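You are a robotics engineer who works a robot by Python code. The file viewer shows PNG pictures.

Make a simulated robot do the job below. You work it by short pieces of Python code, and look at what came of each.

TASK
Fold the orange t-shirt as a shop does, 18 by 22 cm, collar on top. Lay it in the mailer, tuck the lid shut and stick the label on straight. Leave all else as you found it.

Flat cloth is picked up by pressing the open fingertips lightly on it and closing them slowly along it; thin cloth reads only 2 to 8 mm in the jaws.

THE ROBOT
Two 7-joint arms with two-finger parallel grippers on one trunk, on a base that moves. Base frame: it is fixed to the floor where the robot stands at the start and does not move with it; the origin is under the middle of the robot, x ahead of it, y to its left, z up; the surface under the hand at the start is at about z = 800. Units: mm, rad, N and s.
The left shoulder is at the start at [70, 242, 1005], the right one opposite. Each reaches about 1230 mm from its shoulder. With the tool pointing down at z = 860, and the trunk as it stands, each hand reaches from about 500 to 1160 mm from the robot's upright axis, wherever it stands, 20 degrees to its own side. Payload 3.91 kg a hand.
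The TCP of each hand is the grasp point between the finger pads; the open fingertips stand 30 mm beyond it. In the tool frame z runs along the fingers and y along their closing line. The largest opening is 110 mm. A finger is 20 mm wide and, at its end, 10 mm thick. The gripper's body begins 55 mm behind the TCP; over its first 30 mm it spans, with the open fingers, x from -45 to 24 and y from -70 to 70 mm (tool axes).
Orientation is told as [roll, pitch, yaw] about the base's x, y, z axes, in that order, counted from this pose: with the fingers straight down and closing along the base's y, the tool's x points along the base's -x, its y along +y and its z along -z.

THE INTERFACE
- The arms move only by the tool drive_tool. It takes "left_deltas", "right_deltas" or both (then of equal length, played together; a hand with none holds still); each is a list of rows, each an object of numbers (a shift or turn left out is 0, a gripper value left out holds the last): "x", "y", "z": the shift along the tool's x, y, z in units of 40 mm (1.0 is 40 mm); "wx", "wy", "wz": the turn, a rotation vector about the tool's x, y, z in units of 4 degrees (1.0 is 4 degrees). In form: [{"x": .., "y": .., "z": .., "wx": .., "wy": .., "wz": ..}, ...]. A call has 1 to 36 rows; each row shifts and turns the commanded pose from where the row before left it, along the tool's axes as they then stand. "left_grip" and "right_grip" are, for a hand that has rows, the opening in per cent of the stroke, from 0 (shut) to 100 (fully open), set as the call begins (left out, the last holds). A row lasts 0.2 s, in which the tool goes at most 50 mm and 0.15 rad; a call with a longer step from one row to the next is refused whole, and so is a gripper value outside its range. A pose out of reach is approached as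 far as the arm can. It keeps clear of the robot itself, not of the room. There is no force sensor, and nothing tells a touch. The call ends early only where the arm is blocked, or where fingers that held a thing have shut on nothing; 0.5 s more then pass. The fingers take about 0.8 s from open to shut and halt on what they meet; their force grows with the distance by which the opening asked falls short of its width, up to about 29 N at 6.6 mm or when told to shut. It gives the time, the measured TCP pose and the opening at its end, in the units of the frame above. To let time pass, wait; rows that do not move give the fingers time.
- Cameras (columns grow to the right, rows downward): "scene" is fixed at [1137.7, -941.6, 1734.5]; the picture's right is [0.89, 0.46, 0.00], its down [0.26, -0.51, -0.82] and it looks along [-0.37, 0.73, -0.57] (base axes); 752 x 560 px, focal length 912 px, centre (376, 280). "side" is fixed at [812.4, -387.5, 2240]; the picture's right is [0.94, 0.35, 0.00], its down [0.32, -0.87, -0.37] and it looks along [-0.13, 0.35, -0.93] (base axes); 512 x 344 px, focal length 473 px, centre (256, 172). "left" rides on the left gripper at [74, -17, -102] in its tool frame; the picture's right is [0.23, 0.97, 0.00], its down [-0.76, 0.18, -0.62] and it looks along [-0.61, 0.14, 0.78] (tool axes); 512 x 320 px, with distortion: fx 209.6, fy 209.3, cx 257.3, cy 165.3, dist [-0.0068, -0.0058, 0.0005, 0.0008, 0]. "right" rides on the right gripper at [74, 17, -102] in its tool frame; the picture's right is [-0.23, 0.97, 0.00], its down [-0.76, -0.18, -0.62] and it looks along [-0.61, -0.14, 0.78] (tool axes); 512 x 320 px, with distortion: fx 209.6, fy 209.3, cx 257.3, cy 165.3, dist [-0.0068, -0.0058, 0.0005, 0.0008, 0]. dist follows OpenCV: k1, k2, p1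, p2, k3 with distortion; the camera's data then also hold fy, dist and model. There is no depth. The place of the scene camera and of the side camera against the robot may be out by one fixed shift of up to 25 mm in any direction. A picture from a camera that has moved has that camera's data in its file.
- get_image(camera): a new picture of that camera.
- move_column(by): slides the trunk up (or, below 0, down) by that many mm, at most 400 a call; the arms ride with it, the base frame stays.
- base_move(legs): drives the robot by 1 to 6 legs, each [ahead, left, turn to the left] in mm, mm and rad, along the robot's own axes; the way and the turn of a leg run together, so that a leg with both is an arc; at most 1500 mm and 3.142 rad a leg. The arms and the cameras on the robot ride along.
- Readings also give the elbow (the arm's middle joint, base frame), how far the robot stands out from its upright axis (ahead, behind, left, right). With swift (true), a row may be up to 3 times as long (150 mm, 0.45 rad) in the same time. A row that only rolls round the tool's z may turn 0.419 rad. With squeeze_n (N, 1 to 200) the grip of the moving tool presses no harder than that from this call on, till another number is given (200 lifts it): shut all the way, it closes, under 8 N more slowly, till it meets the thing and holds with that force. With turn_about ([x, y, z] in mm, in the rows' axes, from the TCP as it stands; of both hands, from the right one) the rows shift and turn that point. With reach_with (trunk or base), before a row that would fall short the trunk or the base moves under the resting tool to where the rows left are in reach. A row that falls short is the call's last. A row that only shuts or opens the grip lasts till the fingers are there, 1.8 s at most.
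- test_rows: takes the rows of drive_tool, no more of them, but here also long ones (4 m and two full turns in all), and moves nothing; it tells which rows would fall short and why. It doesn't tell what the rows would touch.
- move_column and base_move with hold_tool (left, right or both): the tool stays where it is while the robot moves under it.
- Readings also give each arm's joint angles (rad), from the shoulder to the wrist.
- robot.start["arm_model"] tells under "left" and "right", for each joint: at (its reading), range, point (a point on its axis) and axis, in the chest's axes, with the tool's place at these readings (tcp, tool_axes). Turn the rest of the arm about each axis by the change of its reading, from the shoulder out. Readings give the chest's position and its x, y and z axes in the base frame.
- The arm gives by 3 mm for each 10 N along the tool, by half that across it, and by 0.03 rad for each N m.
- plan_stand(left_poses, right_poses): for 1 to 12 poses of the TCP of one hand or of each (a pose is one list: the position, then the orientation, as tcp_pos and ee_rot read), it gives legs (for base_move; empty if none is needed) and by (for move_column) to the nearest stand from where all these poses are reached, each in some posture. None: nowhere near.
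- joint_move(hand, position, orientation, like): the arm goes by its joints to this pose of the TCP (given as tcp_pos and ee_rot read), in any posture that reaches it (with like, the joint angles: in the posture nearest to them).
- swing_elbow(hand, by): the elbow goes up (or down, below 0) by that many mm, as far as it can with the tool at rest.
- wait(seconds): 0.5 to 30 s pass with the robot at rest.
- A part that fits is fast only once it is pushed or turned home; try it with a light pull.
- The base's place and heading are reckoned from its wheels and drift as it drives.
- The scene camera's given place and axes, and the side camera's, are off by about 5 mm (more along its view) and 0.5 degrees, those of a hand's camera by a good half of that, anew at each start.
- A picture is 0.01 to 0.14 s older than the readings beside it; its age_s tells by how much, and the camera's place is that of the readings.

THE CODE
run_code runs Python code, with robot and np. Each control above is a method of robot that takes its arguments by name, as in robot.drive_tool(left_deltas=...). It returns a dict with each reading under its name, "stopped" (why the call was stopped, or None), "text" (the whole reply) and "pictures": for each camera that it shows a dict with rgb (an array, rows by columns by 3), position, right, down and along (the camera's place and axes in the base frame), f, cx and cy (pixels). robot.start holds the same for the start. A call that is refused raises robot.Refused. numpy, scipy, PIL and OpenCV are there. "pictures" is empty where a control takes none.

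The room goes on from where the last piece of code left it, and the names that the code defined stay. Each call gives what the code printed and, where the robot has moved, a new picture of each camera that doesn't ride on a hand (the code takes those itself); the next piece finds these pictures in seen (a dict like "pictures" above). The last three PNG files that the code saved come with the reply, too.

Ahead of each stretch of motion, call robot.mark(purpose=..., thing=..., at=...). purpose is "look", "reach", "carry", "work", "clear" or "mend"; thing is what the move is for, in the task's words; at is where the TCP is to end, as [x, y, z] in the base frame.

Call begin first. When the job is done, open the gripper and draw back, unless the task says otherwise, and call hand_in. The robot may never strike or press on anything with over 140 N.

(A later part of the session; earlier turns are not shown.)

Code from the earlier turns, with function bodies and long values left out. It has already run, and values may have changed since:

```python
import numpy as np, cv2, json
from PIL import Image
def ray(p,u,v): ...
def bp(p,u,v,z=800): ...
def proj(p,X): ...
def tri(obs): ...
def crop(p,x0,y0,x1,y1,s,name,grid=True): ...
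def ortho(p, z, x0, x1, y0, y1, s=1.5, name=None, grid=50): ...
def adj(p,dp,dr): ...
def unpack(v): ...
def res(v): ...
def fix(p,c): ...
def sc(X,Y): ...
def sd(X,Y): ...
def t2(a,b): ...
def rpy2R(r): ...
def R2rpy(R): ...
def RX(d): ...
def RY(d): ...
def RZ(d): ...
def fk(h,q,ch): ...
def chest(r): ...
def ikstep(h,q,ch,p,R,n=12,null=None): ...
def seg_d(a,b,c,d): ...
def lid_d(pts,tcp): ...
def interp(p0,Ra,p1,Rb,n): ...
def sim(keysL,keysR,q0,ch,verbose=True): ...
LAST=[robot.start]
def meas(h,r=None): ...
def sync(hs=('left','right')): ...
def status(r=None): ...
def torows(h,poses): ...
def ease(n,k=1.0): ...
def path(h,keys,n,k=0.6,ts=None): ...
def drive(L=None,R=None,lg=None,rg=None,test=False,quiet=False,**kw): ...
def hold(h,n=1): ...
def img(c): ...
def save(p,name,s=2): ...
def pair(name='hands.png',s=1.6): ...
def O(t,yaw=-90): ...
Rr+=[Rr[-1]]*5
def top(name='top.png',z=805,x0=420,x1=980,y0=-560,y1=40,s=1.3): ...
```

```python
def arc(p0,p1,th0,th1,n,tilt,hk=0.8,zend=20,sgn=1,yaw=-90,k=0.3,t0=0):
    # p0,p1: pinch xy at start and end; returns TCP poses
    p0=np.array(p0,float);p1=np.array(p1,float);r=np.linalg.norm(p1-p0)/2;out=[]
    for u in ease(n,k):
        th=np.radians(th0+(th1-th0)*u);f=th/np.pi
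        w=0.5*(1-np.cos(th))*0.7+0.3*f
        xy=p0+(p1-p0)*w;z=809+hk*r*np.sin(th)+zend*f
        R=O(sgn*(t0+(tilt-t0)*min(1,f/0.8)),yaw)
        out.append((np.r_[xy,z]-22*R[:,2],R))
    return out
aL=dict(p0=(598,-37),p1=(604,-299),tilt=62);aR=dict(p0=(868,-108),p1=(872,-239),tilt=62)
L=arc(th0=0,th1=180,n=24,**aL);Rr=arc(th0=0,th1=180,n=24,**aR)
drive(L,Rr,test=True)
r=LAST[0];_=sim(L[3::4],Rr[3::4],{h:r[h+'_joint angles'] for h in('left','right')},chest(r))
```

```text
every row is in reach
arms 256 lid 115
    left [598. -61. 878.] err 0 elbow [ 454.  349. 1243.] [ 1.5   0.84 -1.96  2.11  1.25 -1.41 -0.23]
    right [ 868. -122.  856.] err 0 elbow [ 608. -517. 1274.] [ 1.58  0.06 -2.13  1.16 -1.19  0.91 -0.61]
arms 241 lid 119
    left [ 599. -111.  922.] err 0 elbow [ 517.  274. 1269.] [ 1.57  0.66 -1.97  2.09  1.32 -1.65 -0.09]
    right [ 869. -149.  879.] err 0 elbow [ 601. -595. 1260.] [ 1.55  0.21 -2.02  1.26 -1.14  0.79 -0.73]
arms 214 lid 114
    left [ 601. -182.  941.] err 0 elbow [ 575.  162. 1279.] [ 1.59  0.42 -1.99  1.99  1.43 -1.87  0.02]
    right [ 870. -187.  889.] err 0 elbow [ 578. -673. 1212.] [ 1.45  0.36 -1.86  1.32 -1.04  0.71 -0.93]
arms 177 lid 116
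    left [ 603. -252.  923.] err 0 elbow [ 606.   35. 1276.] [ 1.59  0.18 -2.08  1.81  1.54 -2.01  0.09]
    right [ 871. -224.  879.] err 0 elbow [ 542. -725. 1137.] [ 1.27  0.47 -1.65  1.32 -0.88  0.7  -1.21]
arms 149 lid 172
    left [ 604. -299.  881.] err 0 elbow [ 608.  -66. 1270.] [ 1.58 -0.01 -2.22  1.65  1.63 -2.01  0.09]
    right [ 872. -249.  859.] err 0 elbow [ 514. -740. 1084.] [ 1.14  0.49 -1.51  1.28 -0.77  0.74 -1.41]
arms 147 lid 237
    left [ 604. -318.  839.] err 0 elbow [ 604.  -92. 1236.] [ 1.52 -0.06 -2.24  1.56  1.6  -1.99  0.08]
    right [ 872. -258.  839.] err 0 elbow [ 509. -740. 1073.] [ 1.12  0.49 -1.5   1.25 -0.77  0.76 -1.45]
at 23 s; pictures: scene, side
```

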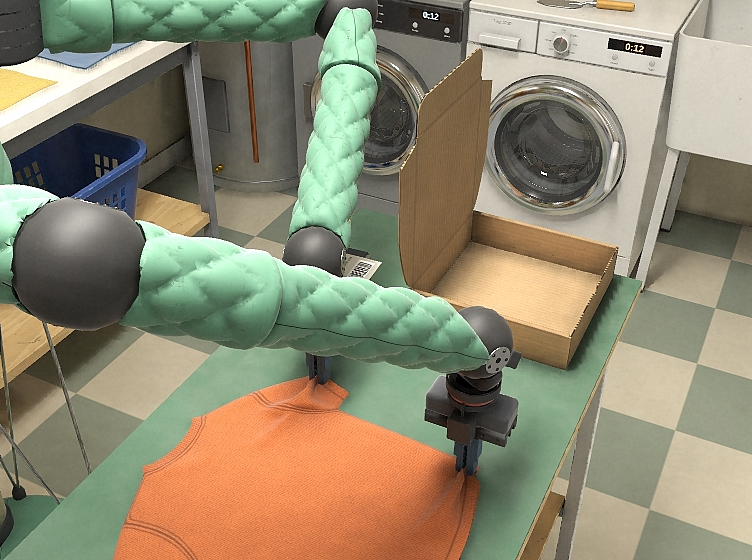

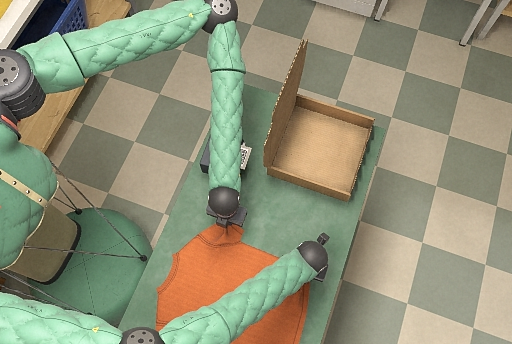

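```python
robot.mark(purpose='work',thing='orange t-shirt',at=L[-1][0].tolist())
drive(L[:14],Rr[:14])
a,b=pair();top()
```

```text
t 26.7 stopped None base [-7.5, -275.7, -0.003] chest [7.3, -277.1, 1281.8]
  left [ 602.2 -221.5  936. ] [0.002, 0.803, -1.571] gap 3.6 | off cmd [ 0.4 -3.  -0.3] [-0.1 -0.1 -0.1] | elbow [593.0, 73.0, 1331.0] [1.698, 0.26, -2.126, 1.937, 1.557, -1.84, 0.089]
  right [ 869.8 -208.3  888. ] [0.0, 0.808, -1.569] gap 3.5 | off cmd [-0.7 -1.6  1.8] [0.1 0.  0.1] | elbow [558.0, -714.0, 1185.0] [1.393, 0.433, -1.78, 1.367, -0.972, 0.677, -1.04]
at 27 s; pictures: scene, side, hands.png, top.png
```

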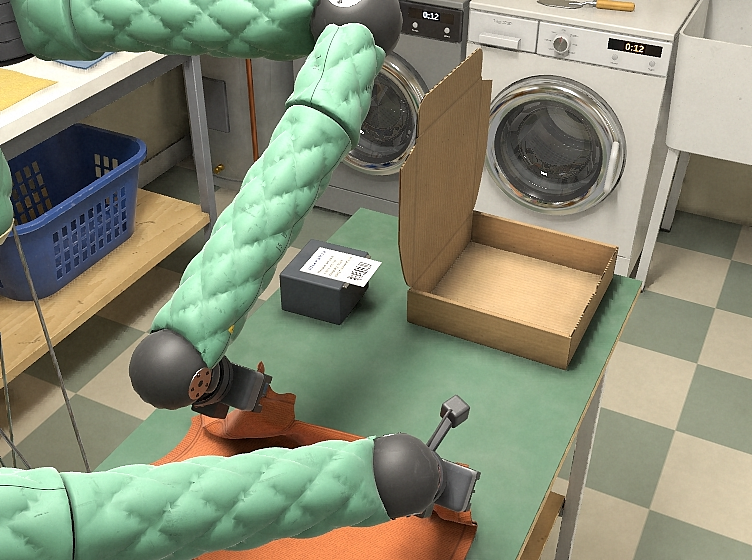

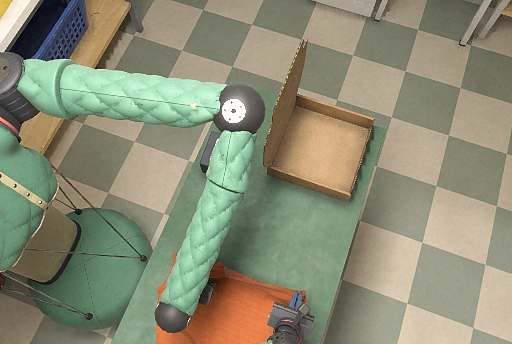

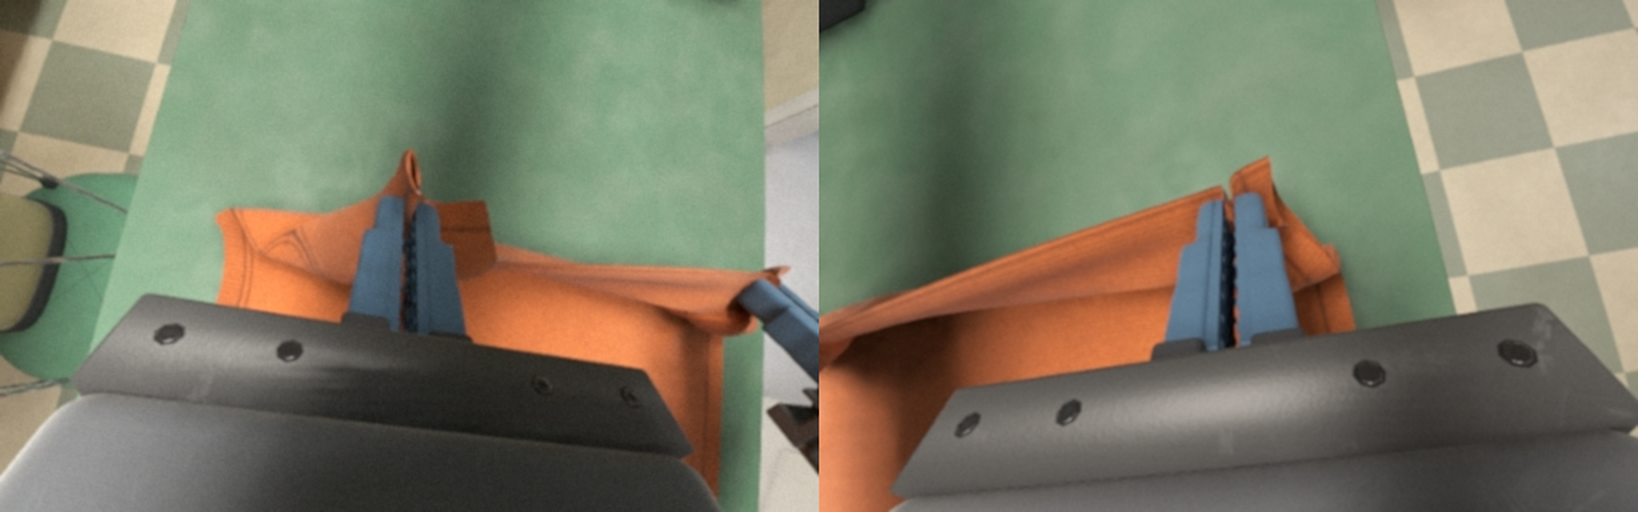

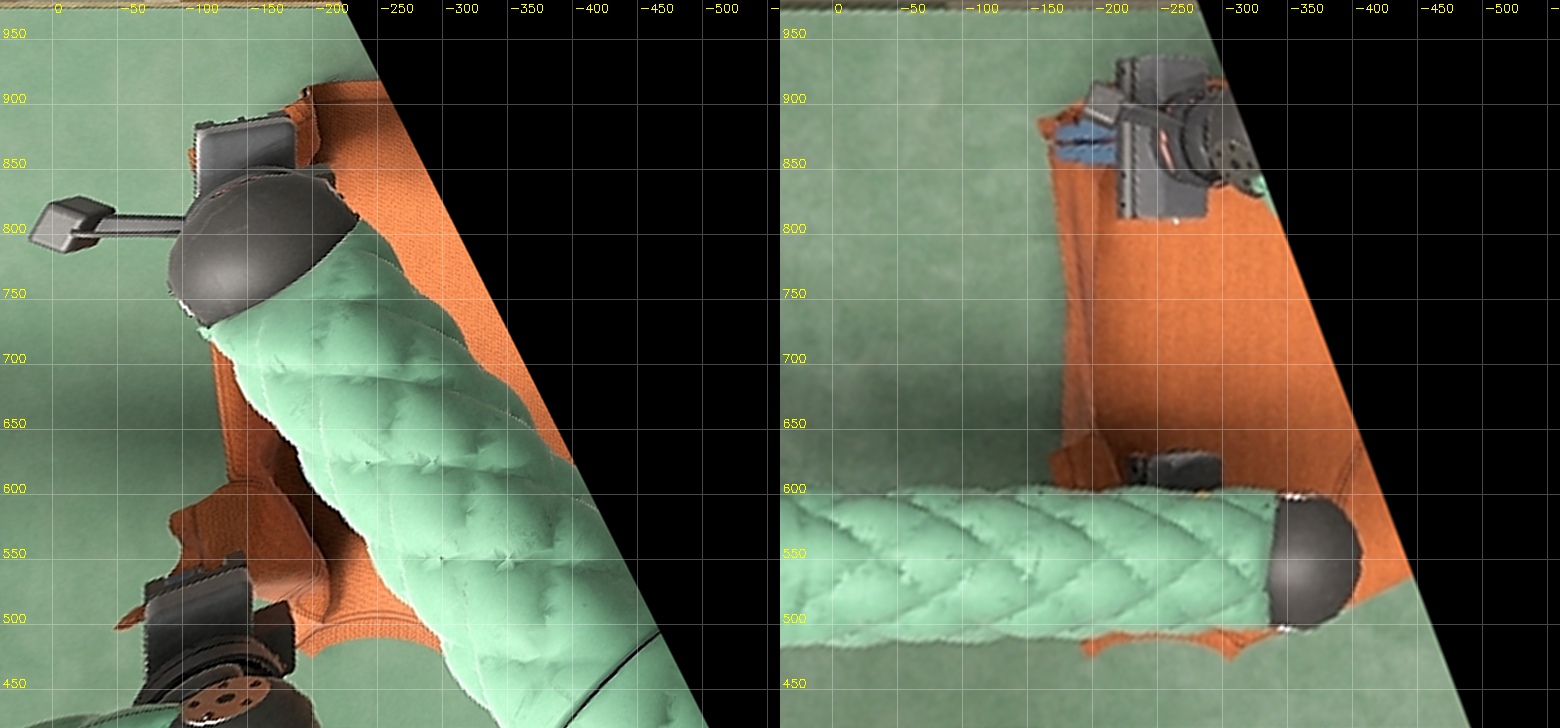

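```python
drive(L[14:],Rr[14:])
a,b=pair();top()
```

```text
t 30.3 stopped None base [-7.5, -275.7, -0.003] chest [6.8, -279.4, 1286.4]
  left [ 604.5 -320.2  839.1] [0.002, 1.08, -1.569] gap 3.6 | off cmd [ 0.5 -1.8 -0.2] [-0.1 -0.1  0. ] | elbow [599.0, -117.0, 1276.0] [1.595, -0.101, -2.316, 1.595, 1.682, -1.897, 0.096]
  right [ 870.8 -259.2  840.8] [0.0, 1.084, -1.571] gap 3.5 | off cmd [-1.2 -0.8  1.5] [ 0.1 -0.  -0. ] | elbow [506.0, -750.0, 1080.0] [1.131, 0.506, -1.52, 1.292, -0.778, 0.731, -1.422]
at 30 s; pictures: scene, side, hands.png, top.png
```

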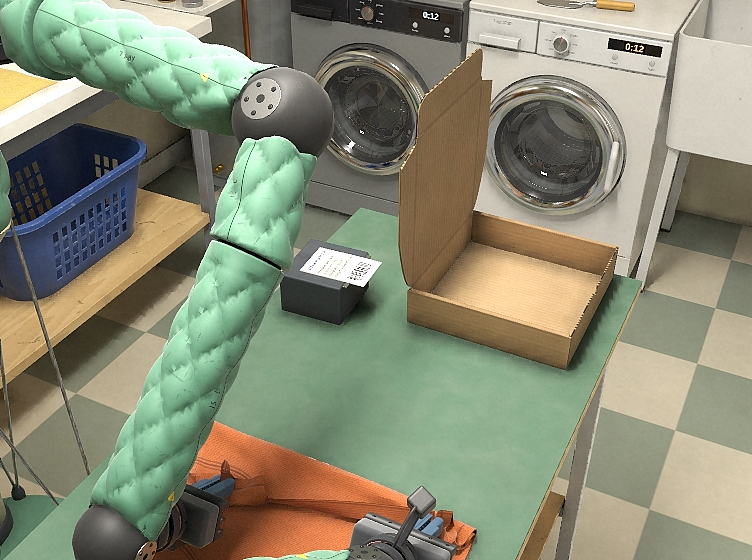

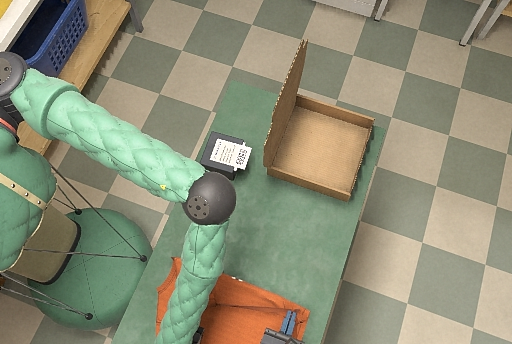

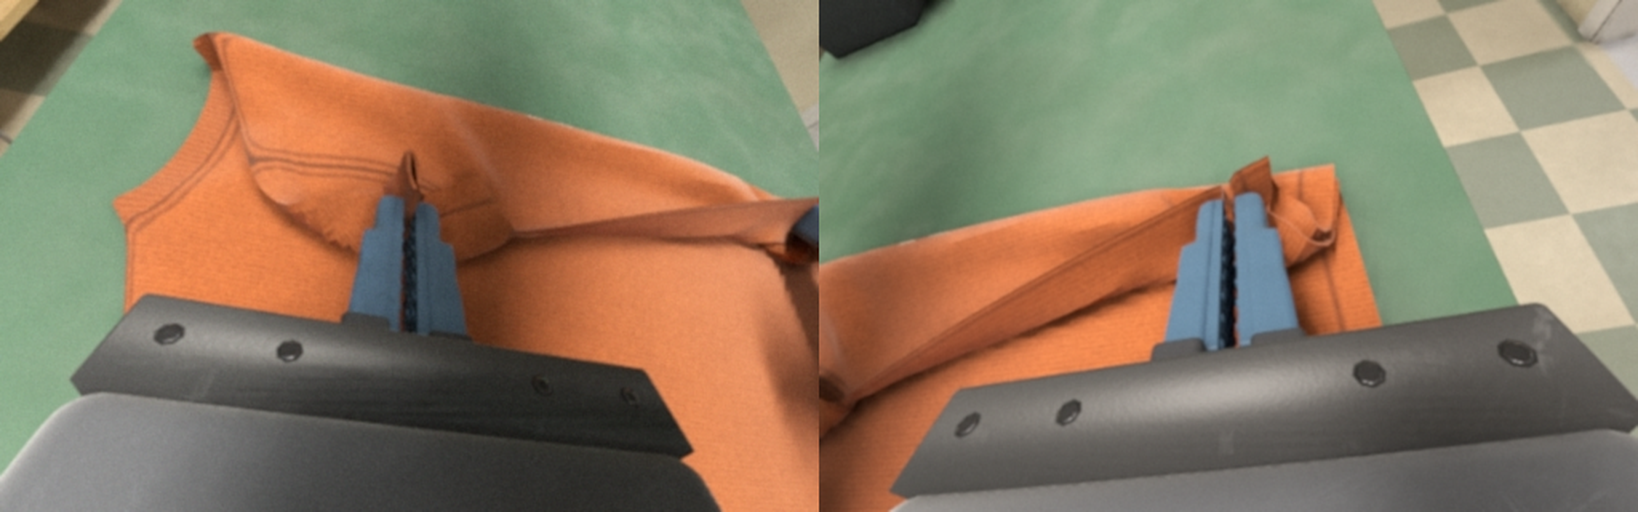

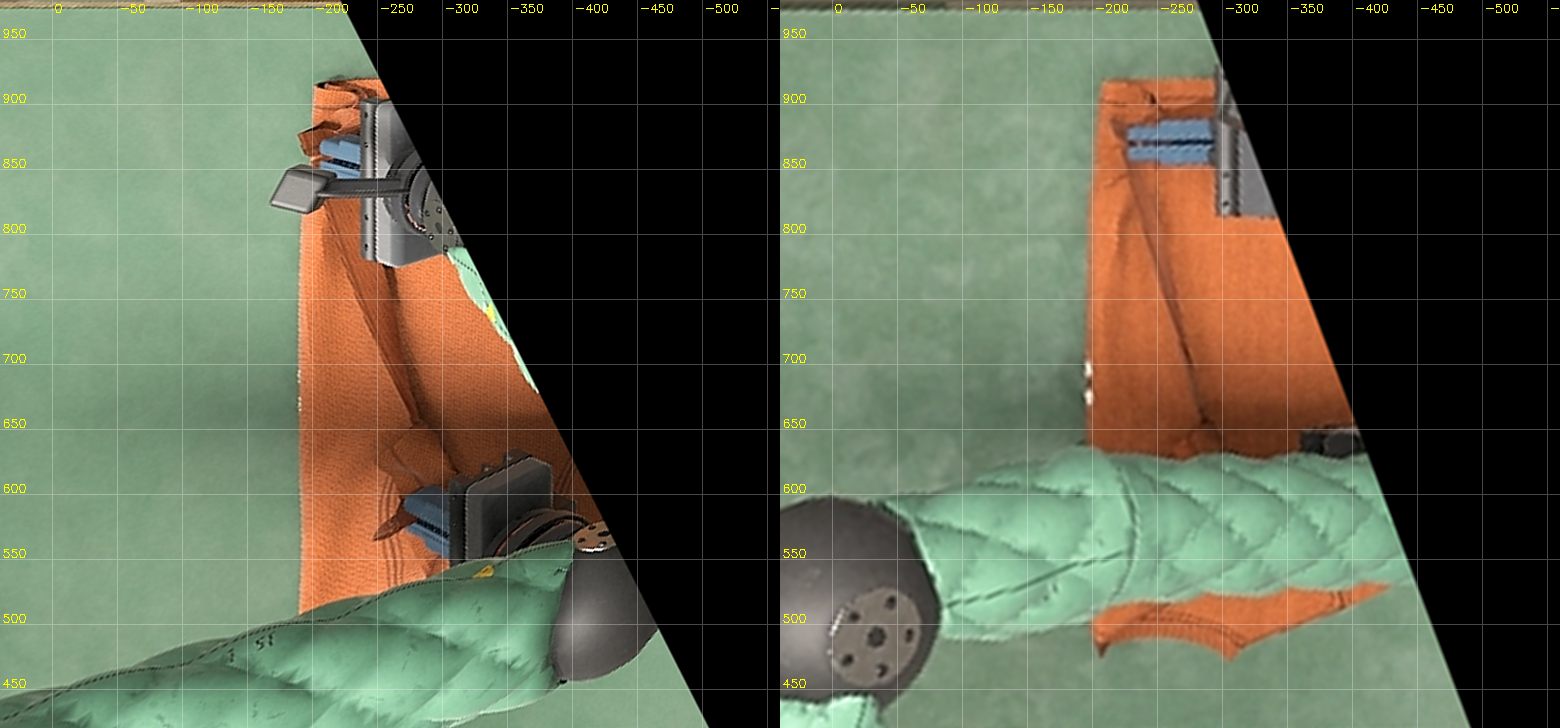

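```python
def pin(x,y,z,t,yaw=-90):
    R=O(t,yaw);return (np.array([x,y,z],float)-22*R[:,2],R)
L=path('left',[pin(604,-262,885,72),pin(604,-212,916,80),pin(604,-240,896,86),pin(604,-260,864,87)],16,k=.5,ts=[1,2,3,4])
Rr=path('right',[pin(872,-210,855,72),pin(872,-178,868,80),pin(872,-190,865,85),pin(872,-200,857,85)],16,k=.5,ts=[1,2,3,4])
drive(L,Rr,test=True)
r=LAST[0];_=sim(L[3::4],Rr[3::4],{h:r[h+'_joint angles'] for h in('left','right')},chest(r))
```

```text
left hand would fall short: row 12 (row 12: joint 3, 6 at its end (1 is at the shoulder); short by 11.0 mm and 0.052 rad; the last pose is in reach with the trunk moved by -150.0 mm; with reach_with the robot looks for a place from which the rows are in reach)
arms 139 lid 284
    left [ 604. -290.  884.] err 0 elbow [ 605. -115. 1302.] [ 1.65 -0.09 -2.35  1.63  1.73 -2.    0.08]
    right [ 872. -236.  859.] err 0 elbow [ 505. -732. 1046.] [ 1.06  0.47 -1.41  1.24 -0.69  0.77 -1.53]
arms 139 lid 299
    left [ 604. -234.  920.] err 0 elbow [ 599. -127. 1358.] [ 1.76 -0.12 -2.49  1.71  1.81 -2.01  0.07]
    right [ 872. -200.  872.] err 0 elbow [ 496. -701. 1008.] [ 0.98  0.4  -1.29  1.2  -0.6   0.8  -1.64]
arms 117 lid 343
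    left [ 601. -277.  891.] err 17 elbow [ 585. -197. 1333.] [ 1.72 -0.26 -2.57  1.6   1.89 -2.01  0.04]
    right [ 872. -214.  866.] err 0 elbow [ 482. -699.  986.] [ 0.92  0.4  -1.22  1.17 -0.54  0.85 -1.72]
arms 112 lid 377
    left [ 598. -300.  862.] err 29 elbow [ 581. -213. 1303.] [ 1.67 -0.29 -2.57  1.53  1.88 -2.01  0.03]
    right [ 872. -222.  859.] err 0 elbow [ 479. -702.  984.] [ 0.92  0.4  -1.22  1.16 -0.54  0.87 -1.73]
at 30 s; pictures: scene, side
```

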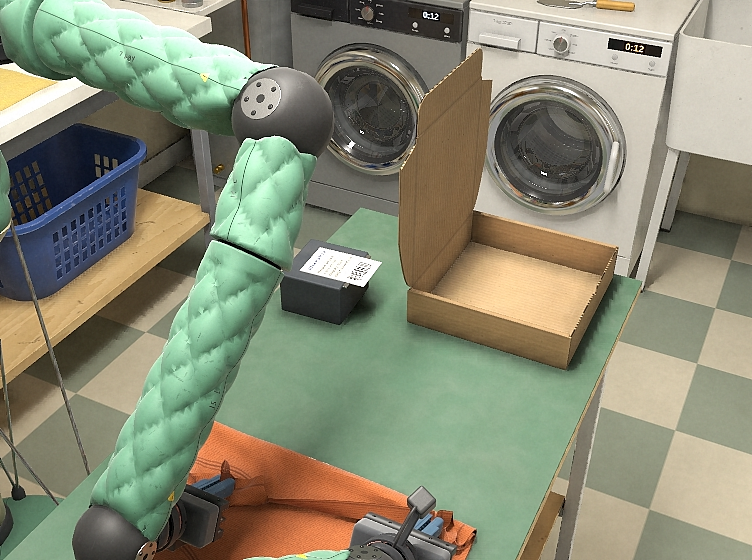

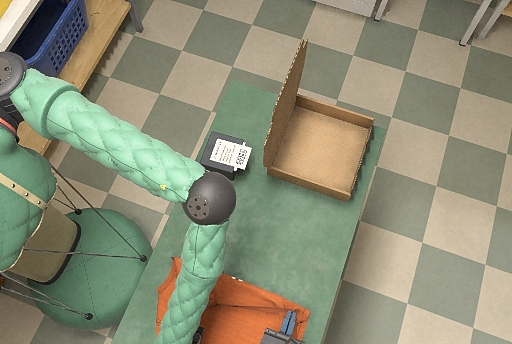

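```python
def pin(x,y,z,t,yaw=-90,tw=0):
    R=RZ(tw)@O(t,yaw);return (np.array([x,y,z],float)-22*R[:,2],R)
L=path('left',[pin(604,-262,885,72,tw=-6),pin(604,-212,916,80,tw=-12),pin(604,-240,896,86,tw=-16),pin(604,-260,864,87,tw=-18)],16,k=.5,ts=[1,2,3,4])
r=drive(L,Rr,test=True)
if 'every row' in r['text']:
    robot.mark(purpose='work',thing='orange t-shirt',at=L[-1][0].tolist())
    drive(L,Rr);a,b=pair();top()
```

```text
left hand would fall short: row 14 (row 14: joint 3, 6 at its end (1 is at the shoulder); short by 10.0 mm and 0.035 rad; the last pose is in reach with the trunk moved by -100.0 mm; with reach_with the robot looks for a place from which the rows are in reach)
at 30 s; pictures: scene, side
```

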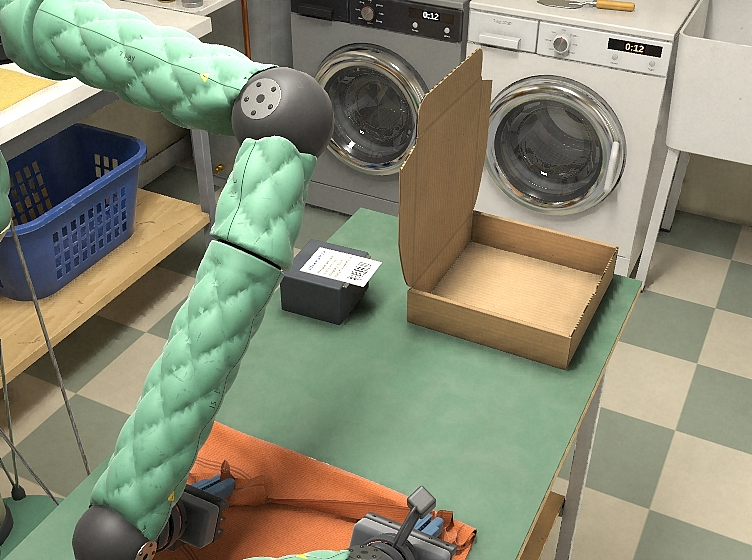

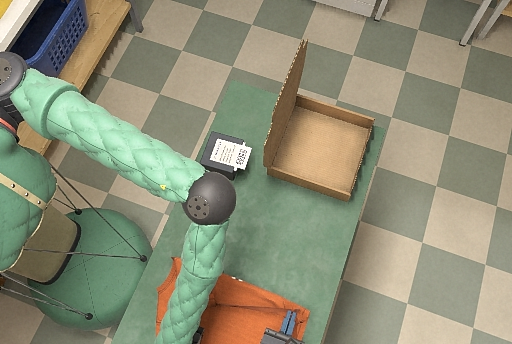

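```python
L=path('left',[pin(604,-262,885,72,tw=-8),pin(604,-212,916,80,tw=-16),pin(604,-238,896,83,tw=-22),pin(604,-256,866,83,tw=-25)],16,k=.5,ts=[1,2,3,4])
r=drive(L,Rr,test=True)
if 'every row' in r['text']:
    robot.mark(purpose='work',thing='orange t-shirt',at=L[-1][0].tolist())
    drive(L,Rr);a,b=pair();top()
```

```text
every row is in reach
t 34.0 stopped None base [-7.5, -275.7, -0.003] chest [6.3, -279.4, 1283.4]
  left [ 595.9 -277.5  868.4] [-0.023, 1.454, -2.032] gap 3.6 | off cmd [ 1.1 -1.7 -0.3] [ 0.3  0.  -0.1] | elbow [580.0, -193.0, 1323.0] [1.703, -0.257, -2.548, 1.766, 1.485, -2.012, 0.0]
  right [ 871.2 -222.2  859.9] [0.004, 1.487, -1.567] gap 3.5 | off cmd [-0.8 -0.3  1. ] [ 0.2 -0.  -0. ] | elbow [472.0, -708.0, 985.0] [0.915, 0.419, -1.211, 1.201, -0.55, 0.848, -1.716]
at 34 s; pictures: scene, side, hands.png, top.png
```

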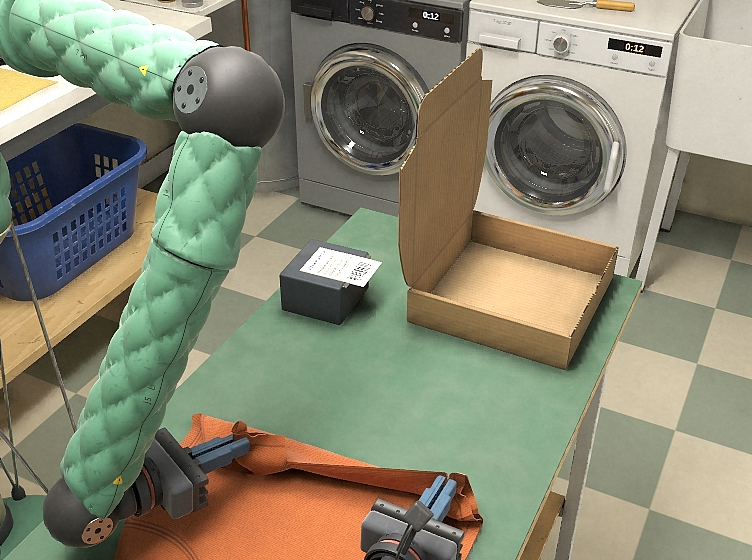

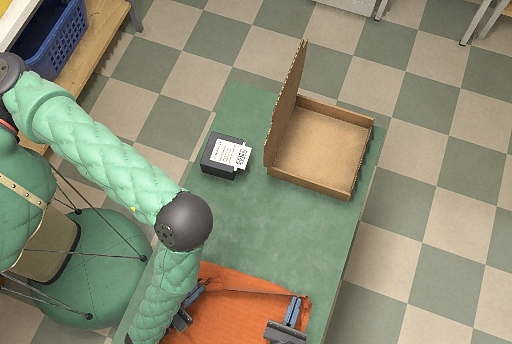

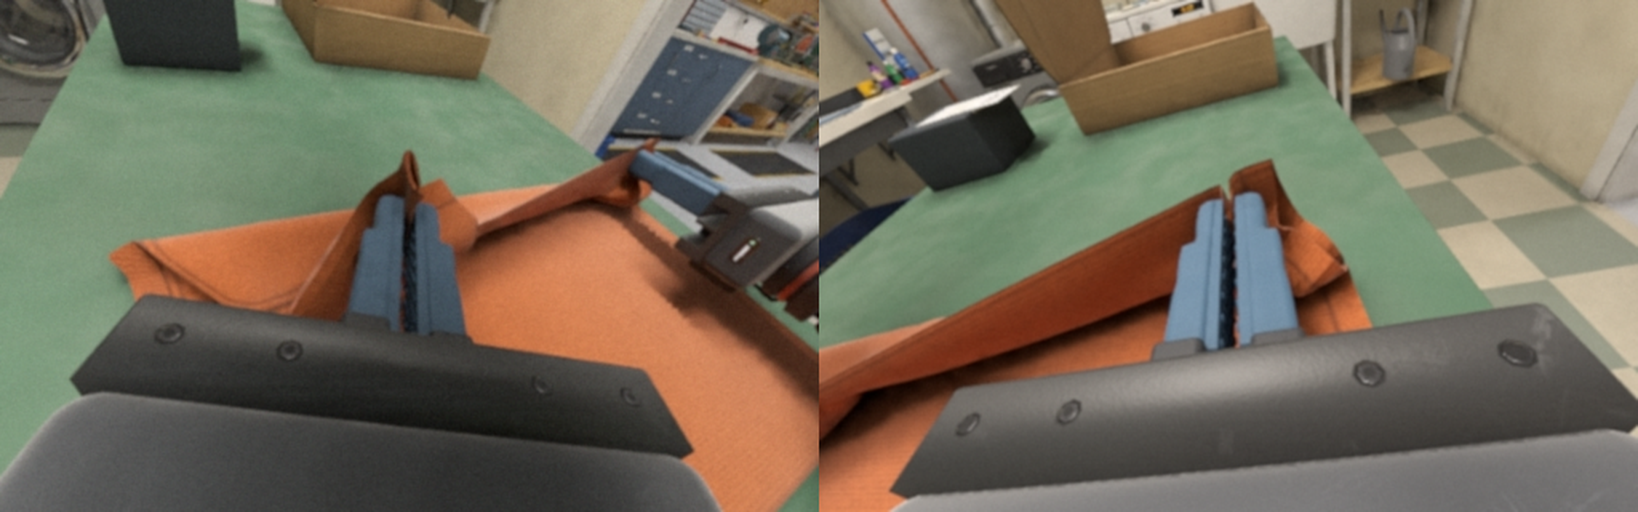

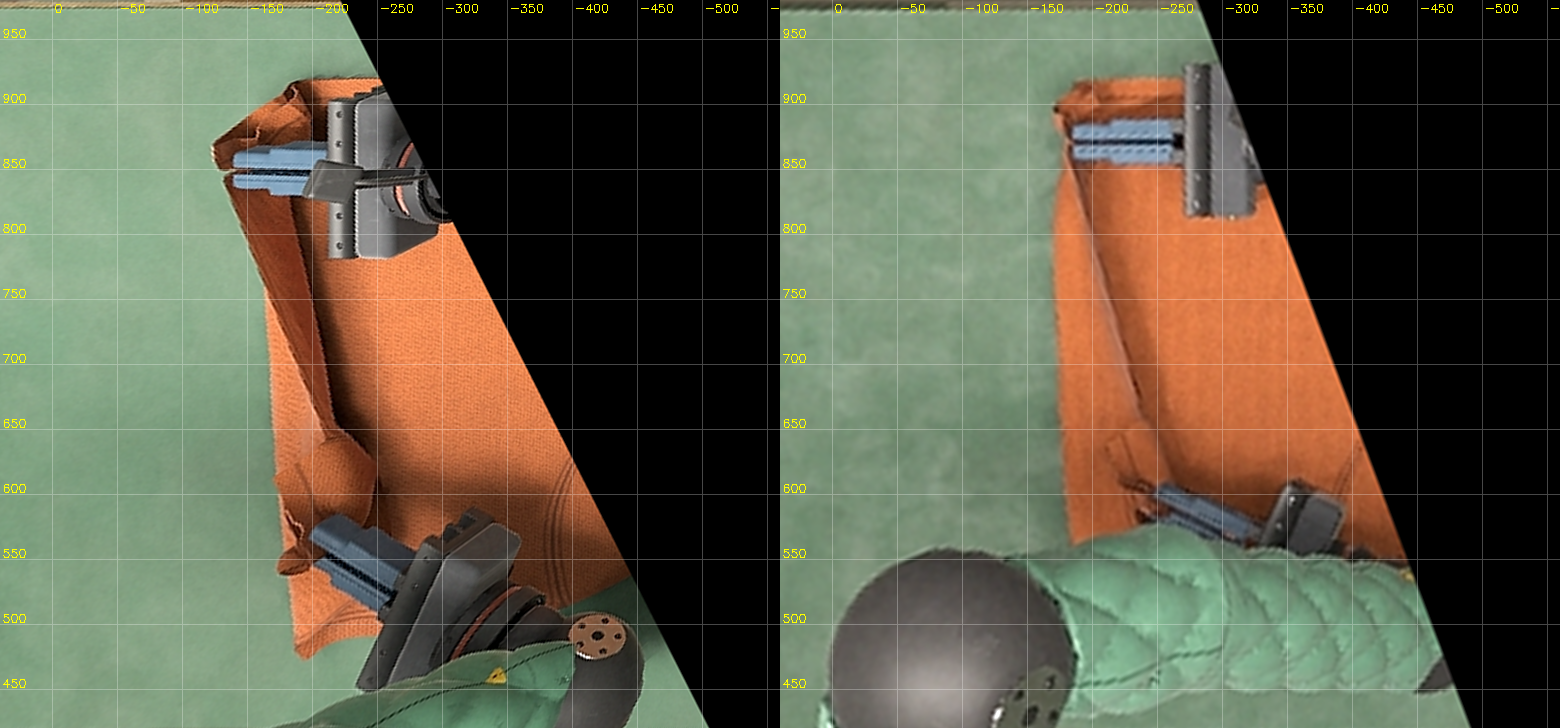

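```python
p=img('scene');crop(p,140,385,510,560,4,'a.png')
p2=img('side');crop(p2,150,240,330,344,7,'b.png')
```

```text
at 34 s; pictures: a.png, b.png
```

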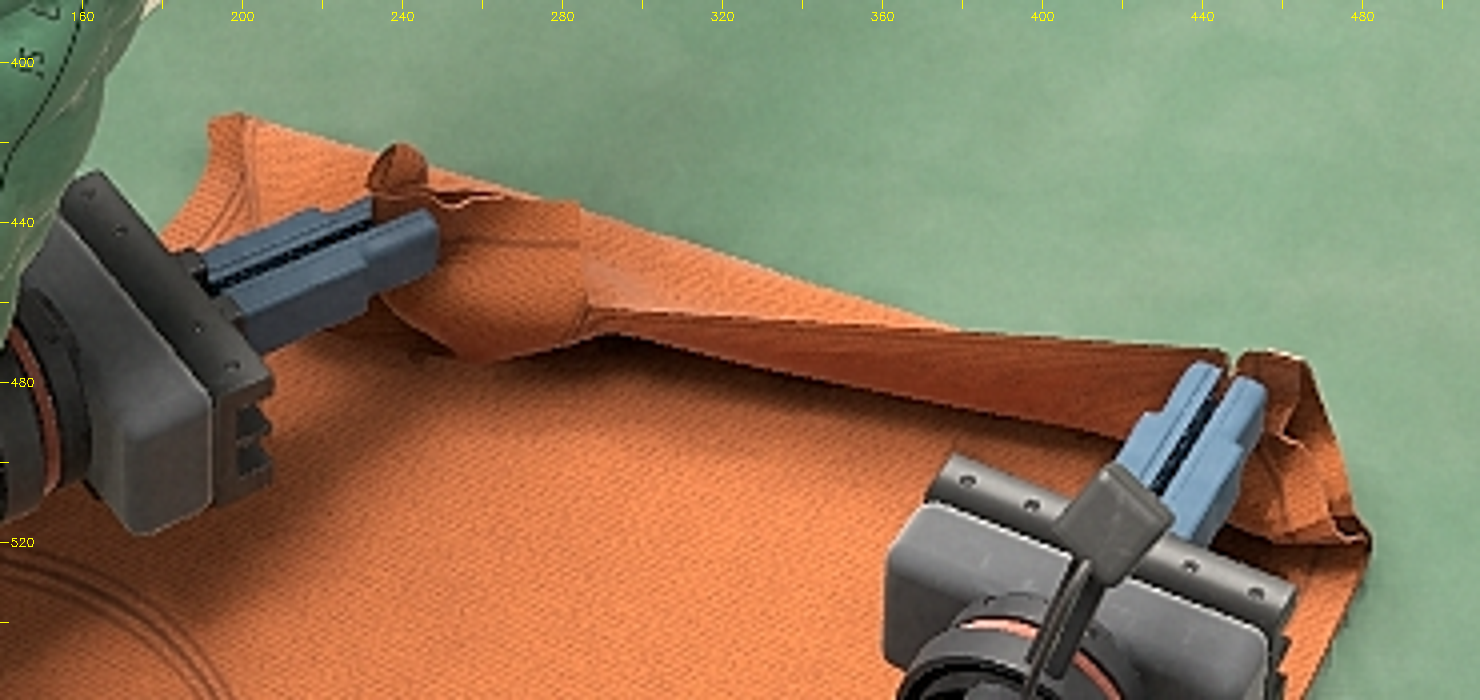

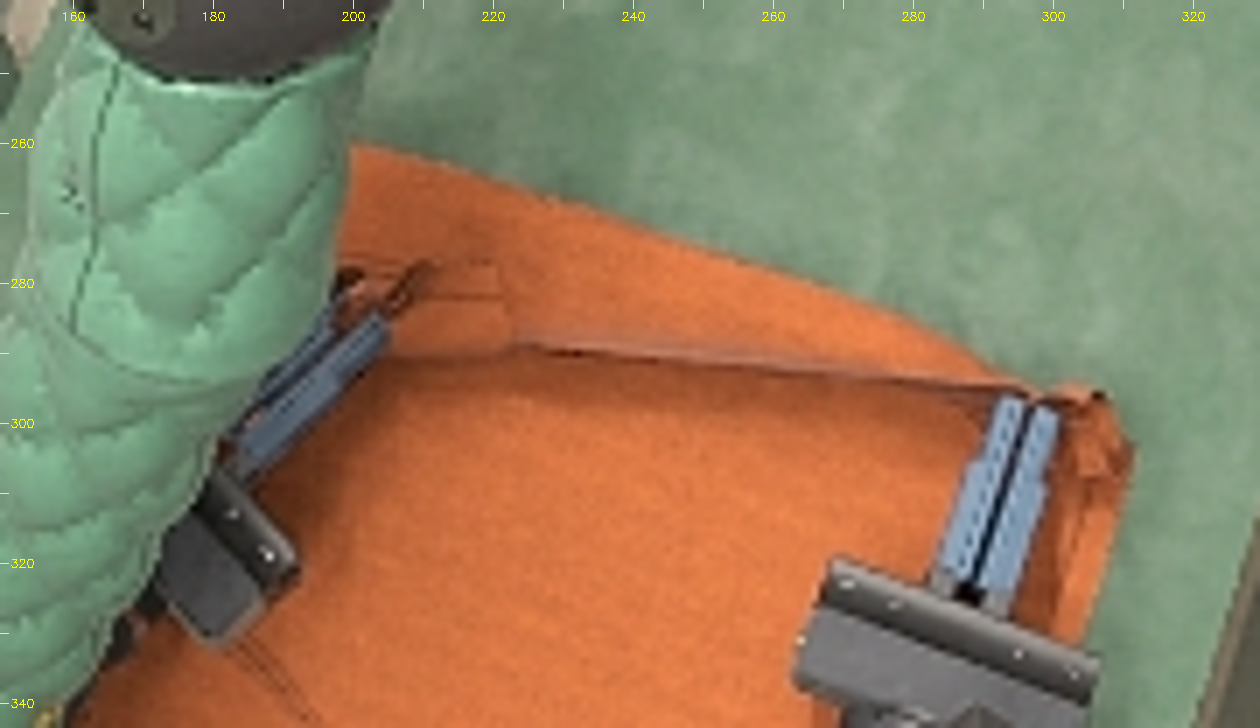

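```python
def pinr(x,y,z,t,tw=0,roll=0,yaw=-90):
    R=RZ(tw)@O(t,yaw)@RZ(roll);return (np.array([x,y,z],float)-22*R[:,2],R)
print(pinr(0,0,0,80,-55,40)[1].T.round(2))
L=path('left',[pinr(598,-205,912,82,-28,0),pinr(596,-165,900,80,-34,5),pinr(598,-180,882,78,-44,18),pinr(602,-244,866,76,-55,40)],18,k=.5,ts=[1,1.8,2.6,4])
Rr=path('right',[pinr(872,-192,863,85),pinr(872,-186,863,85),pinr(874,-190,861,85,-4,4),pinr(876,-204,857,85,-10,10)],18,k=.5,ts=[1,1.8,2.6,4])
r=drive(L,Rr,test=True)
r0=LAST[0];_=sim(L[2::5],Rr[2::5],{h:r0[h+'_joint angles'] for h in('left','right')},chest(r0))
def hull(h,p,R,gap=4):
    s=-17 if h=='left' else 17
    pts=[[x,y,z] for x in(-24,24) for y in(-60,60) for z in(-55,-85,-110)]+[[-45,y,z] for y in(-22,22) for z in(-60,-110)]+[[x,y*(gap/2+10),30] for x in(-10,10) for y in(-1,1)]+[[74+x,s+y,-102+z] for x in(-18,18) for y in(-18,18) for z in(-25,10)]
    return np.array(pts)@R.T+p
print('lowest',[round(hull('left',*q)[:,2].min()) for q in L],[round(hull('right',*q)[:,2].min()) for q in Rr])
```

```text
[[ 0.48 -0.45  0.75]
 [ 0.35 -0.69 -0.63]
 [ 0.81  0.56 -0.17]]
every row is in reach
arms 196 lid 371
    left [ 591. -251.  901.] err 0 elbow [ 588. -174. 1354.] [ 1.76 -0.21 -2.54  1.85  1.46 -1.99 -0.  ]
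    right [ 872. -218.  863.] err 0 elbow [ 480. -701.  982.] [ 0.92  0.4  -1.21  1.17 -0.55  0.86 -1.72]
arms 219 lid 316
    left [ 584. -185.  905.] err 2 elbow [ 600. -105. 1363.] [ 1.78 -0.09 -2.57  2.02  1.26 -1.98 -0.07]
    right [ 872. -208.  865.] err 0 elbow [ 483. -695.  983.] [ 0.92  0.39 -1.22  1.17 -0.55  0.85 -1.71]
arms 286 lid 303
    left [ 583. -211.  880.] err 2 elbow [ 604. -105. 1336.] [ 1.73 -0.09 -2.57  2.05  1.   -1.97 -0.51]
    right [ 872. -215.  862.] err 0 elbow [ 472. -713.  978.] [ 0.9   0.42 -1.22  1.23 -0.53  0.72 -1.61]
arms 278 lid 307
    left [ 584. -257.  871.] err 1 elbow [ 597. -145. 1338.] [ 1.73 -0.16 -2.57  2.03  0.94 -1.92 -0.81]
    right [ 872. -226.  859.] err 0 elbow [ 463. -727.  976.] [ 0.89  0.45 -1.23  1.27 -0.51  0.64 -1.55]
lowest [841, 853, 864, 873, 879, 878, 874, 869, 864, 857, 851, 847, 844, 840, 836, 833, 831, 829] [821, 822, 823, 825, 825, 825, 825, 825, 825, 823, 822, 821, 820, 819, 818, 817, 817, 816]
at 34 s; pictures: scene, side
```

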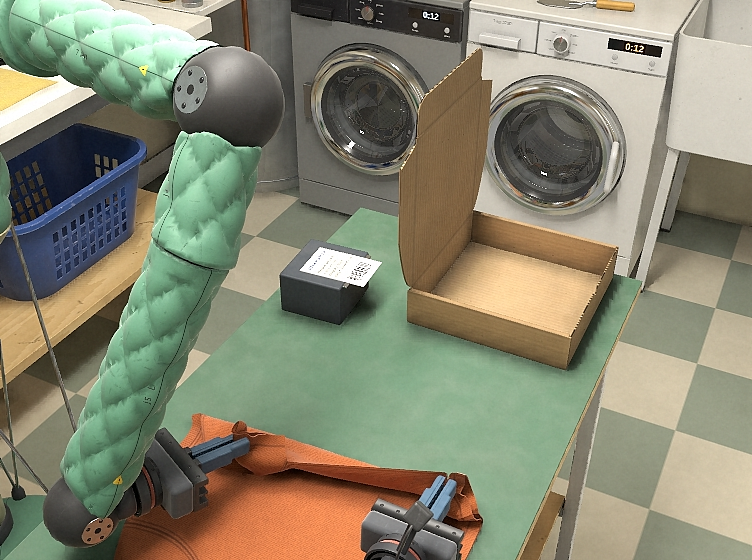

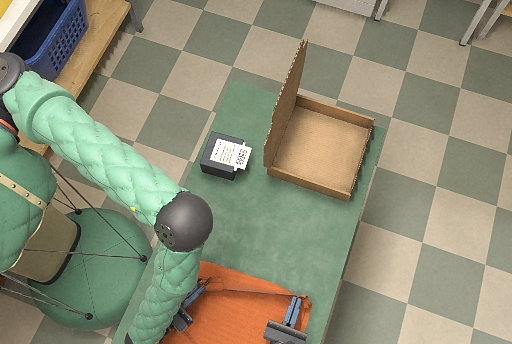

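```python
robot.mark(purpose='work',thing='orange t-shirt',at=L[-1][0].tolist())
drive(L,Rr);a,b=pair();top()
p=img('scene');crop(p,140,385,510,560,4,'a.png')
```

```text
t 38.1 stopped None base [-7.5, -275.7, -0.003] chest [5.6, -279.3, 1281.9]
  left [ 585.5 -258.   871.4] [-1.206, 0.838, 2.457] gap 3.6 | off cmd [ 1.  -1.8  0.1] [ 0.2 -0.1 -0.1] | elbow [592.0, -141.0, 1340.0] [1.737, -0.159, -2.557, 2.044, 0.946, -1.937, -0.808]
  right [ 871.1 -225.9  860.1] [-1.129, 1.375, -2.88] gap 3.5 | off cmd [-1.1 -0.3  1.2] [0.3 0.1 0.1] | elbow [459.0, -732.0, 982.0] [0.899, 0.468, -1.237, 1.307, -0.497, 0.618, -1.553]
at 38 s; pictures: scene, side, hands.png, top.png, a.png
```

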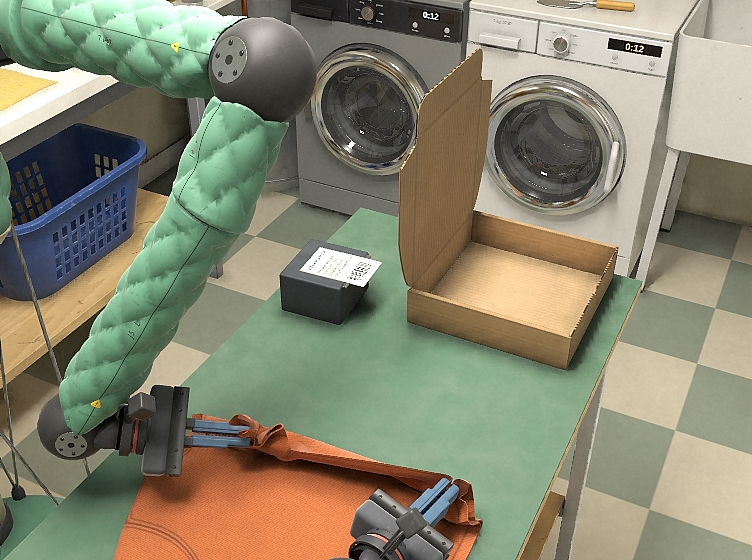

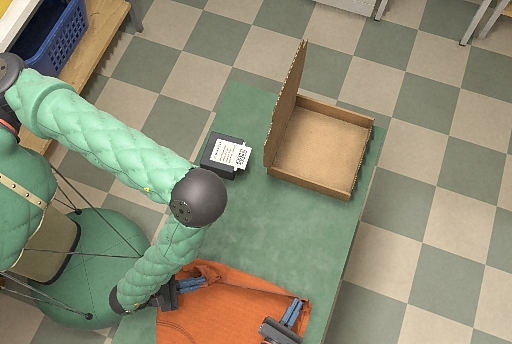

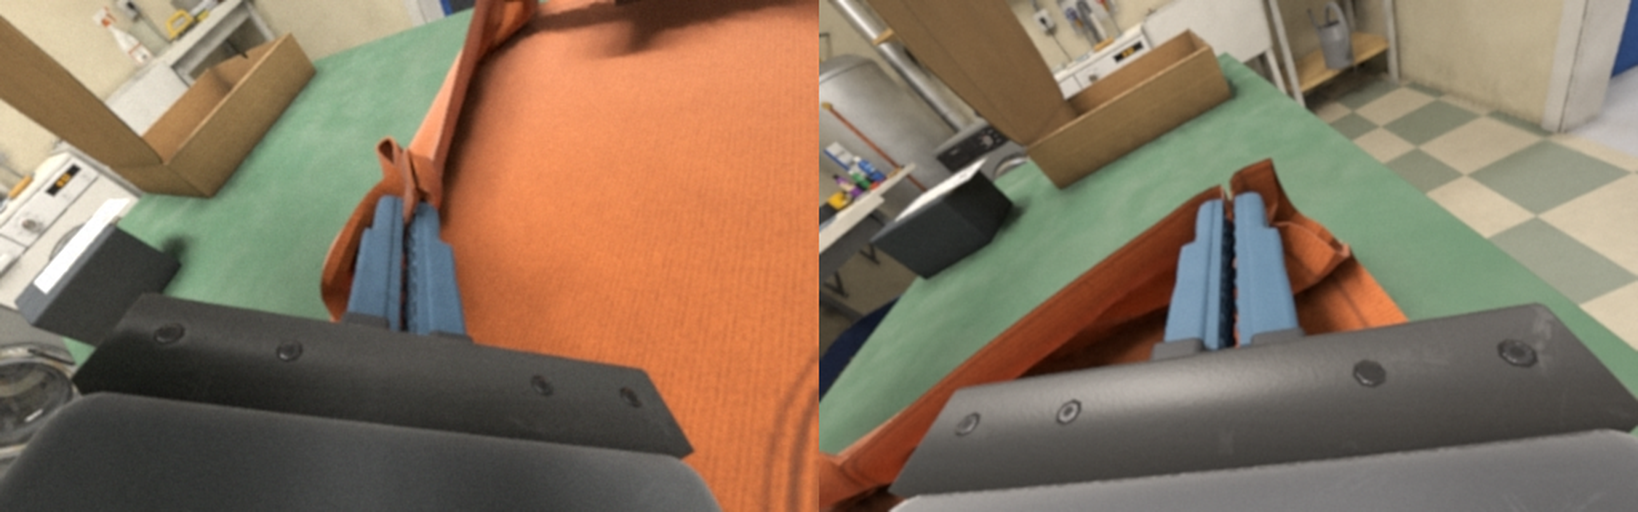

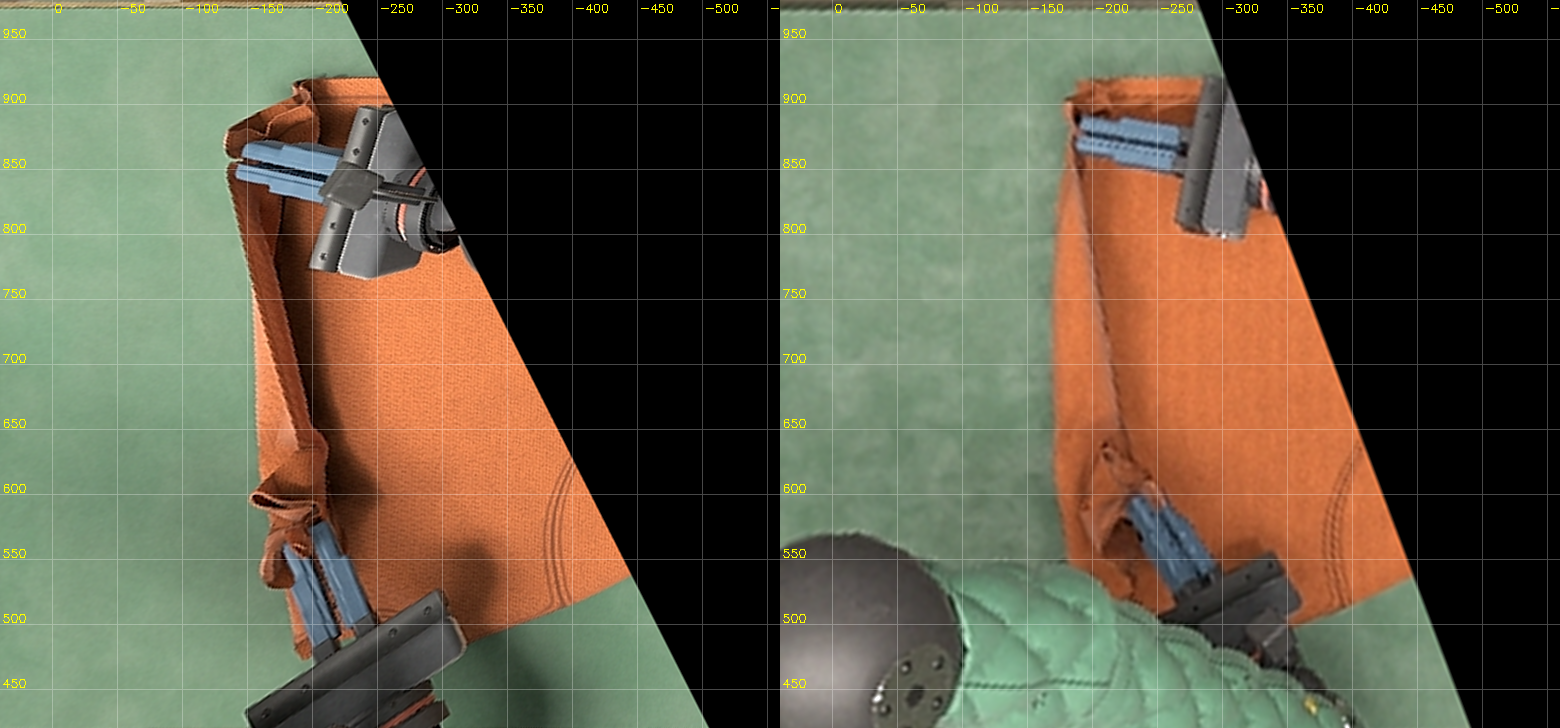

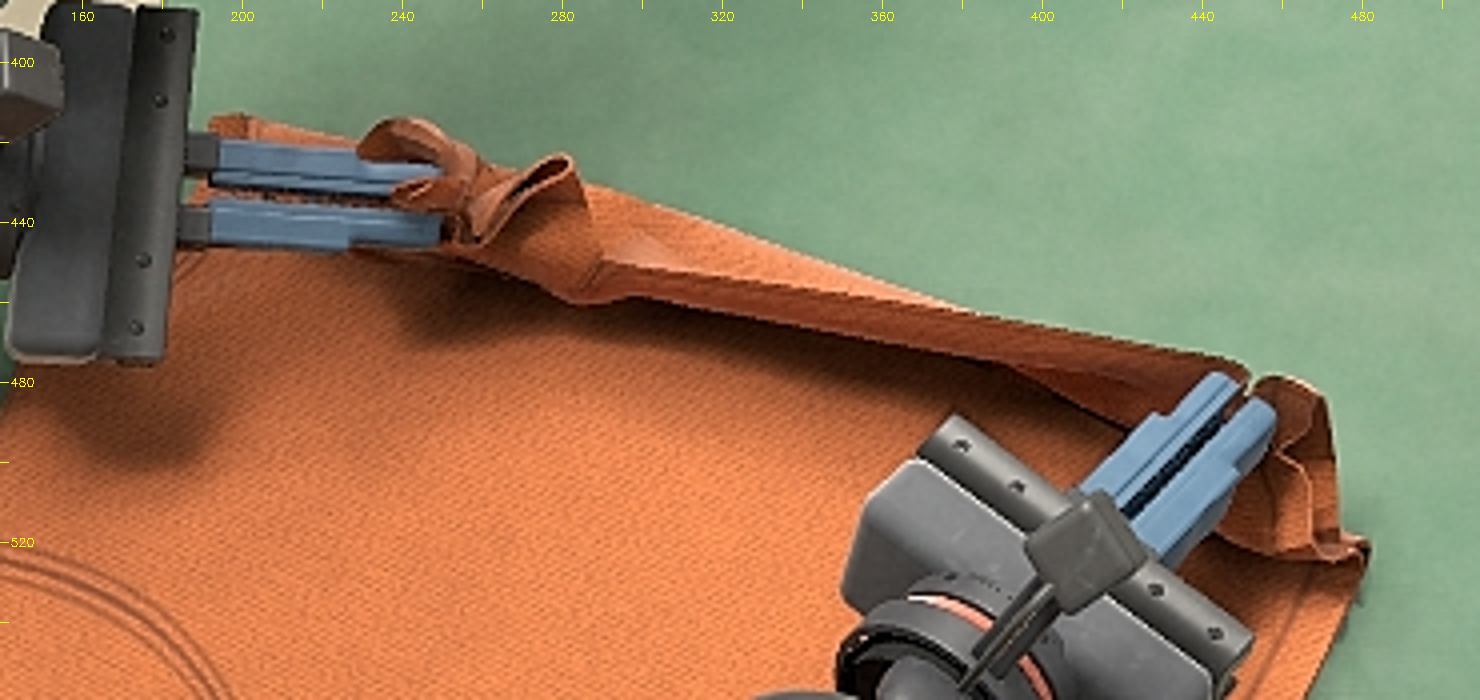

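```python
L=path('left',[pinr(604,-282,858,74,-42,24)],5,k=.8)
Rr=path('right',[pinr(878,-214,855,83,-10,10)],5,k=.8)
print('lowest',[round(hull('left',*q)[:,2].min()) for q in L],[round(hull('right',*q)[:,2].min()) for q in Rr])
r=drive(L,Rr,test=True)
if 'every row' in r['text']:
    robot.mark(purpose='work',thing='orange t-shirt',at=L[-1][0].tolist())
    drive(L,Rr);top()
    p=img('scene');crop(p,140,385,510,560,4,'a.png')
```

```text
lowest [830, 830, 832, 833, 832] [816, 817, 817, 817, 817]
every row is in reach
t 39.7 stopped None base [-7.5, -275.7, -0.003] chest [5.8, -279.4, 1283.8]
  left [ 590.4 -299.7  864.3] [-0.963, 1.072, 2.955] gap 3.6 | off cmd [ 0.6 -2.   0.2] [ 0.2 -0.  -0.1] | elbow [596.0, -131.0, 1297.0] [1.646, -0.133, -2.417, 1.894, 1.103, -2.026, -0.562]
  right [ 872.9 -236.2  858.9] [-0.979, 1.365, -2.732] gap 3.5 | off cmd [-1.3 -0.7  1.2] [ 0.4 -0.2  0.1] | elbow [461.0, -740.0, 992.0] [0.915, 0.485, -1.258, 1.311, -0.515, 0.614, -1.532]
at 40 s; pictures: scene, side, top.png, a.png
```

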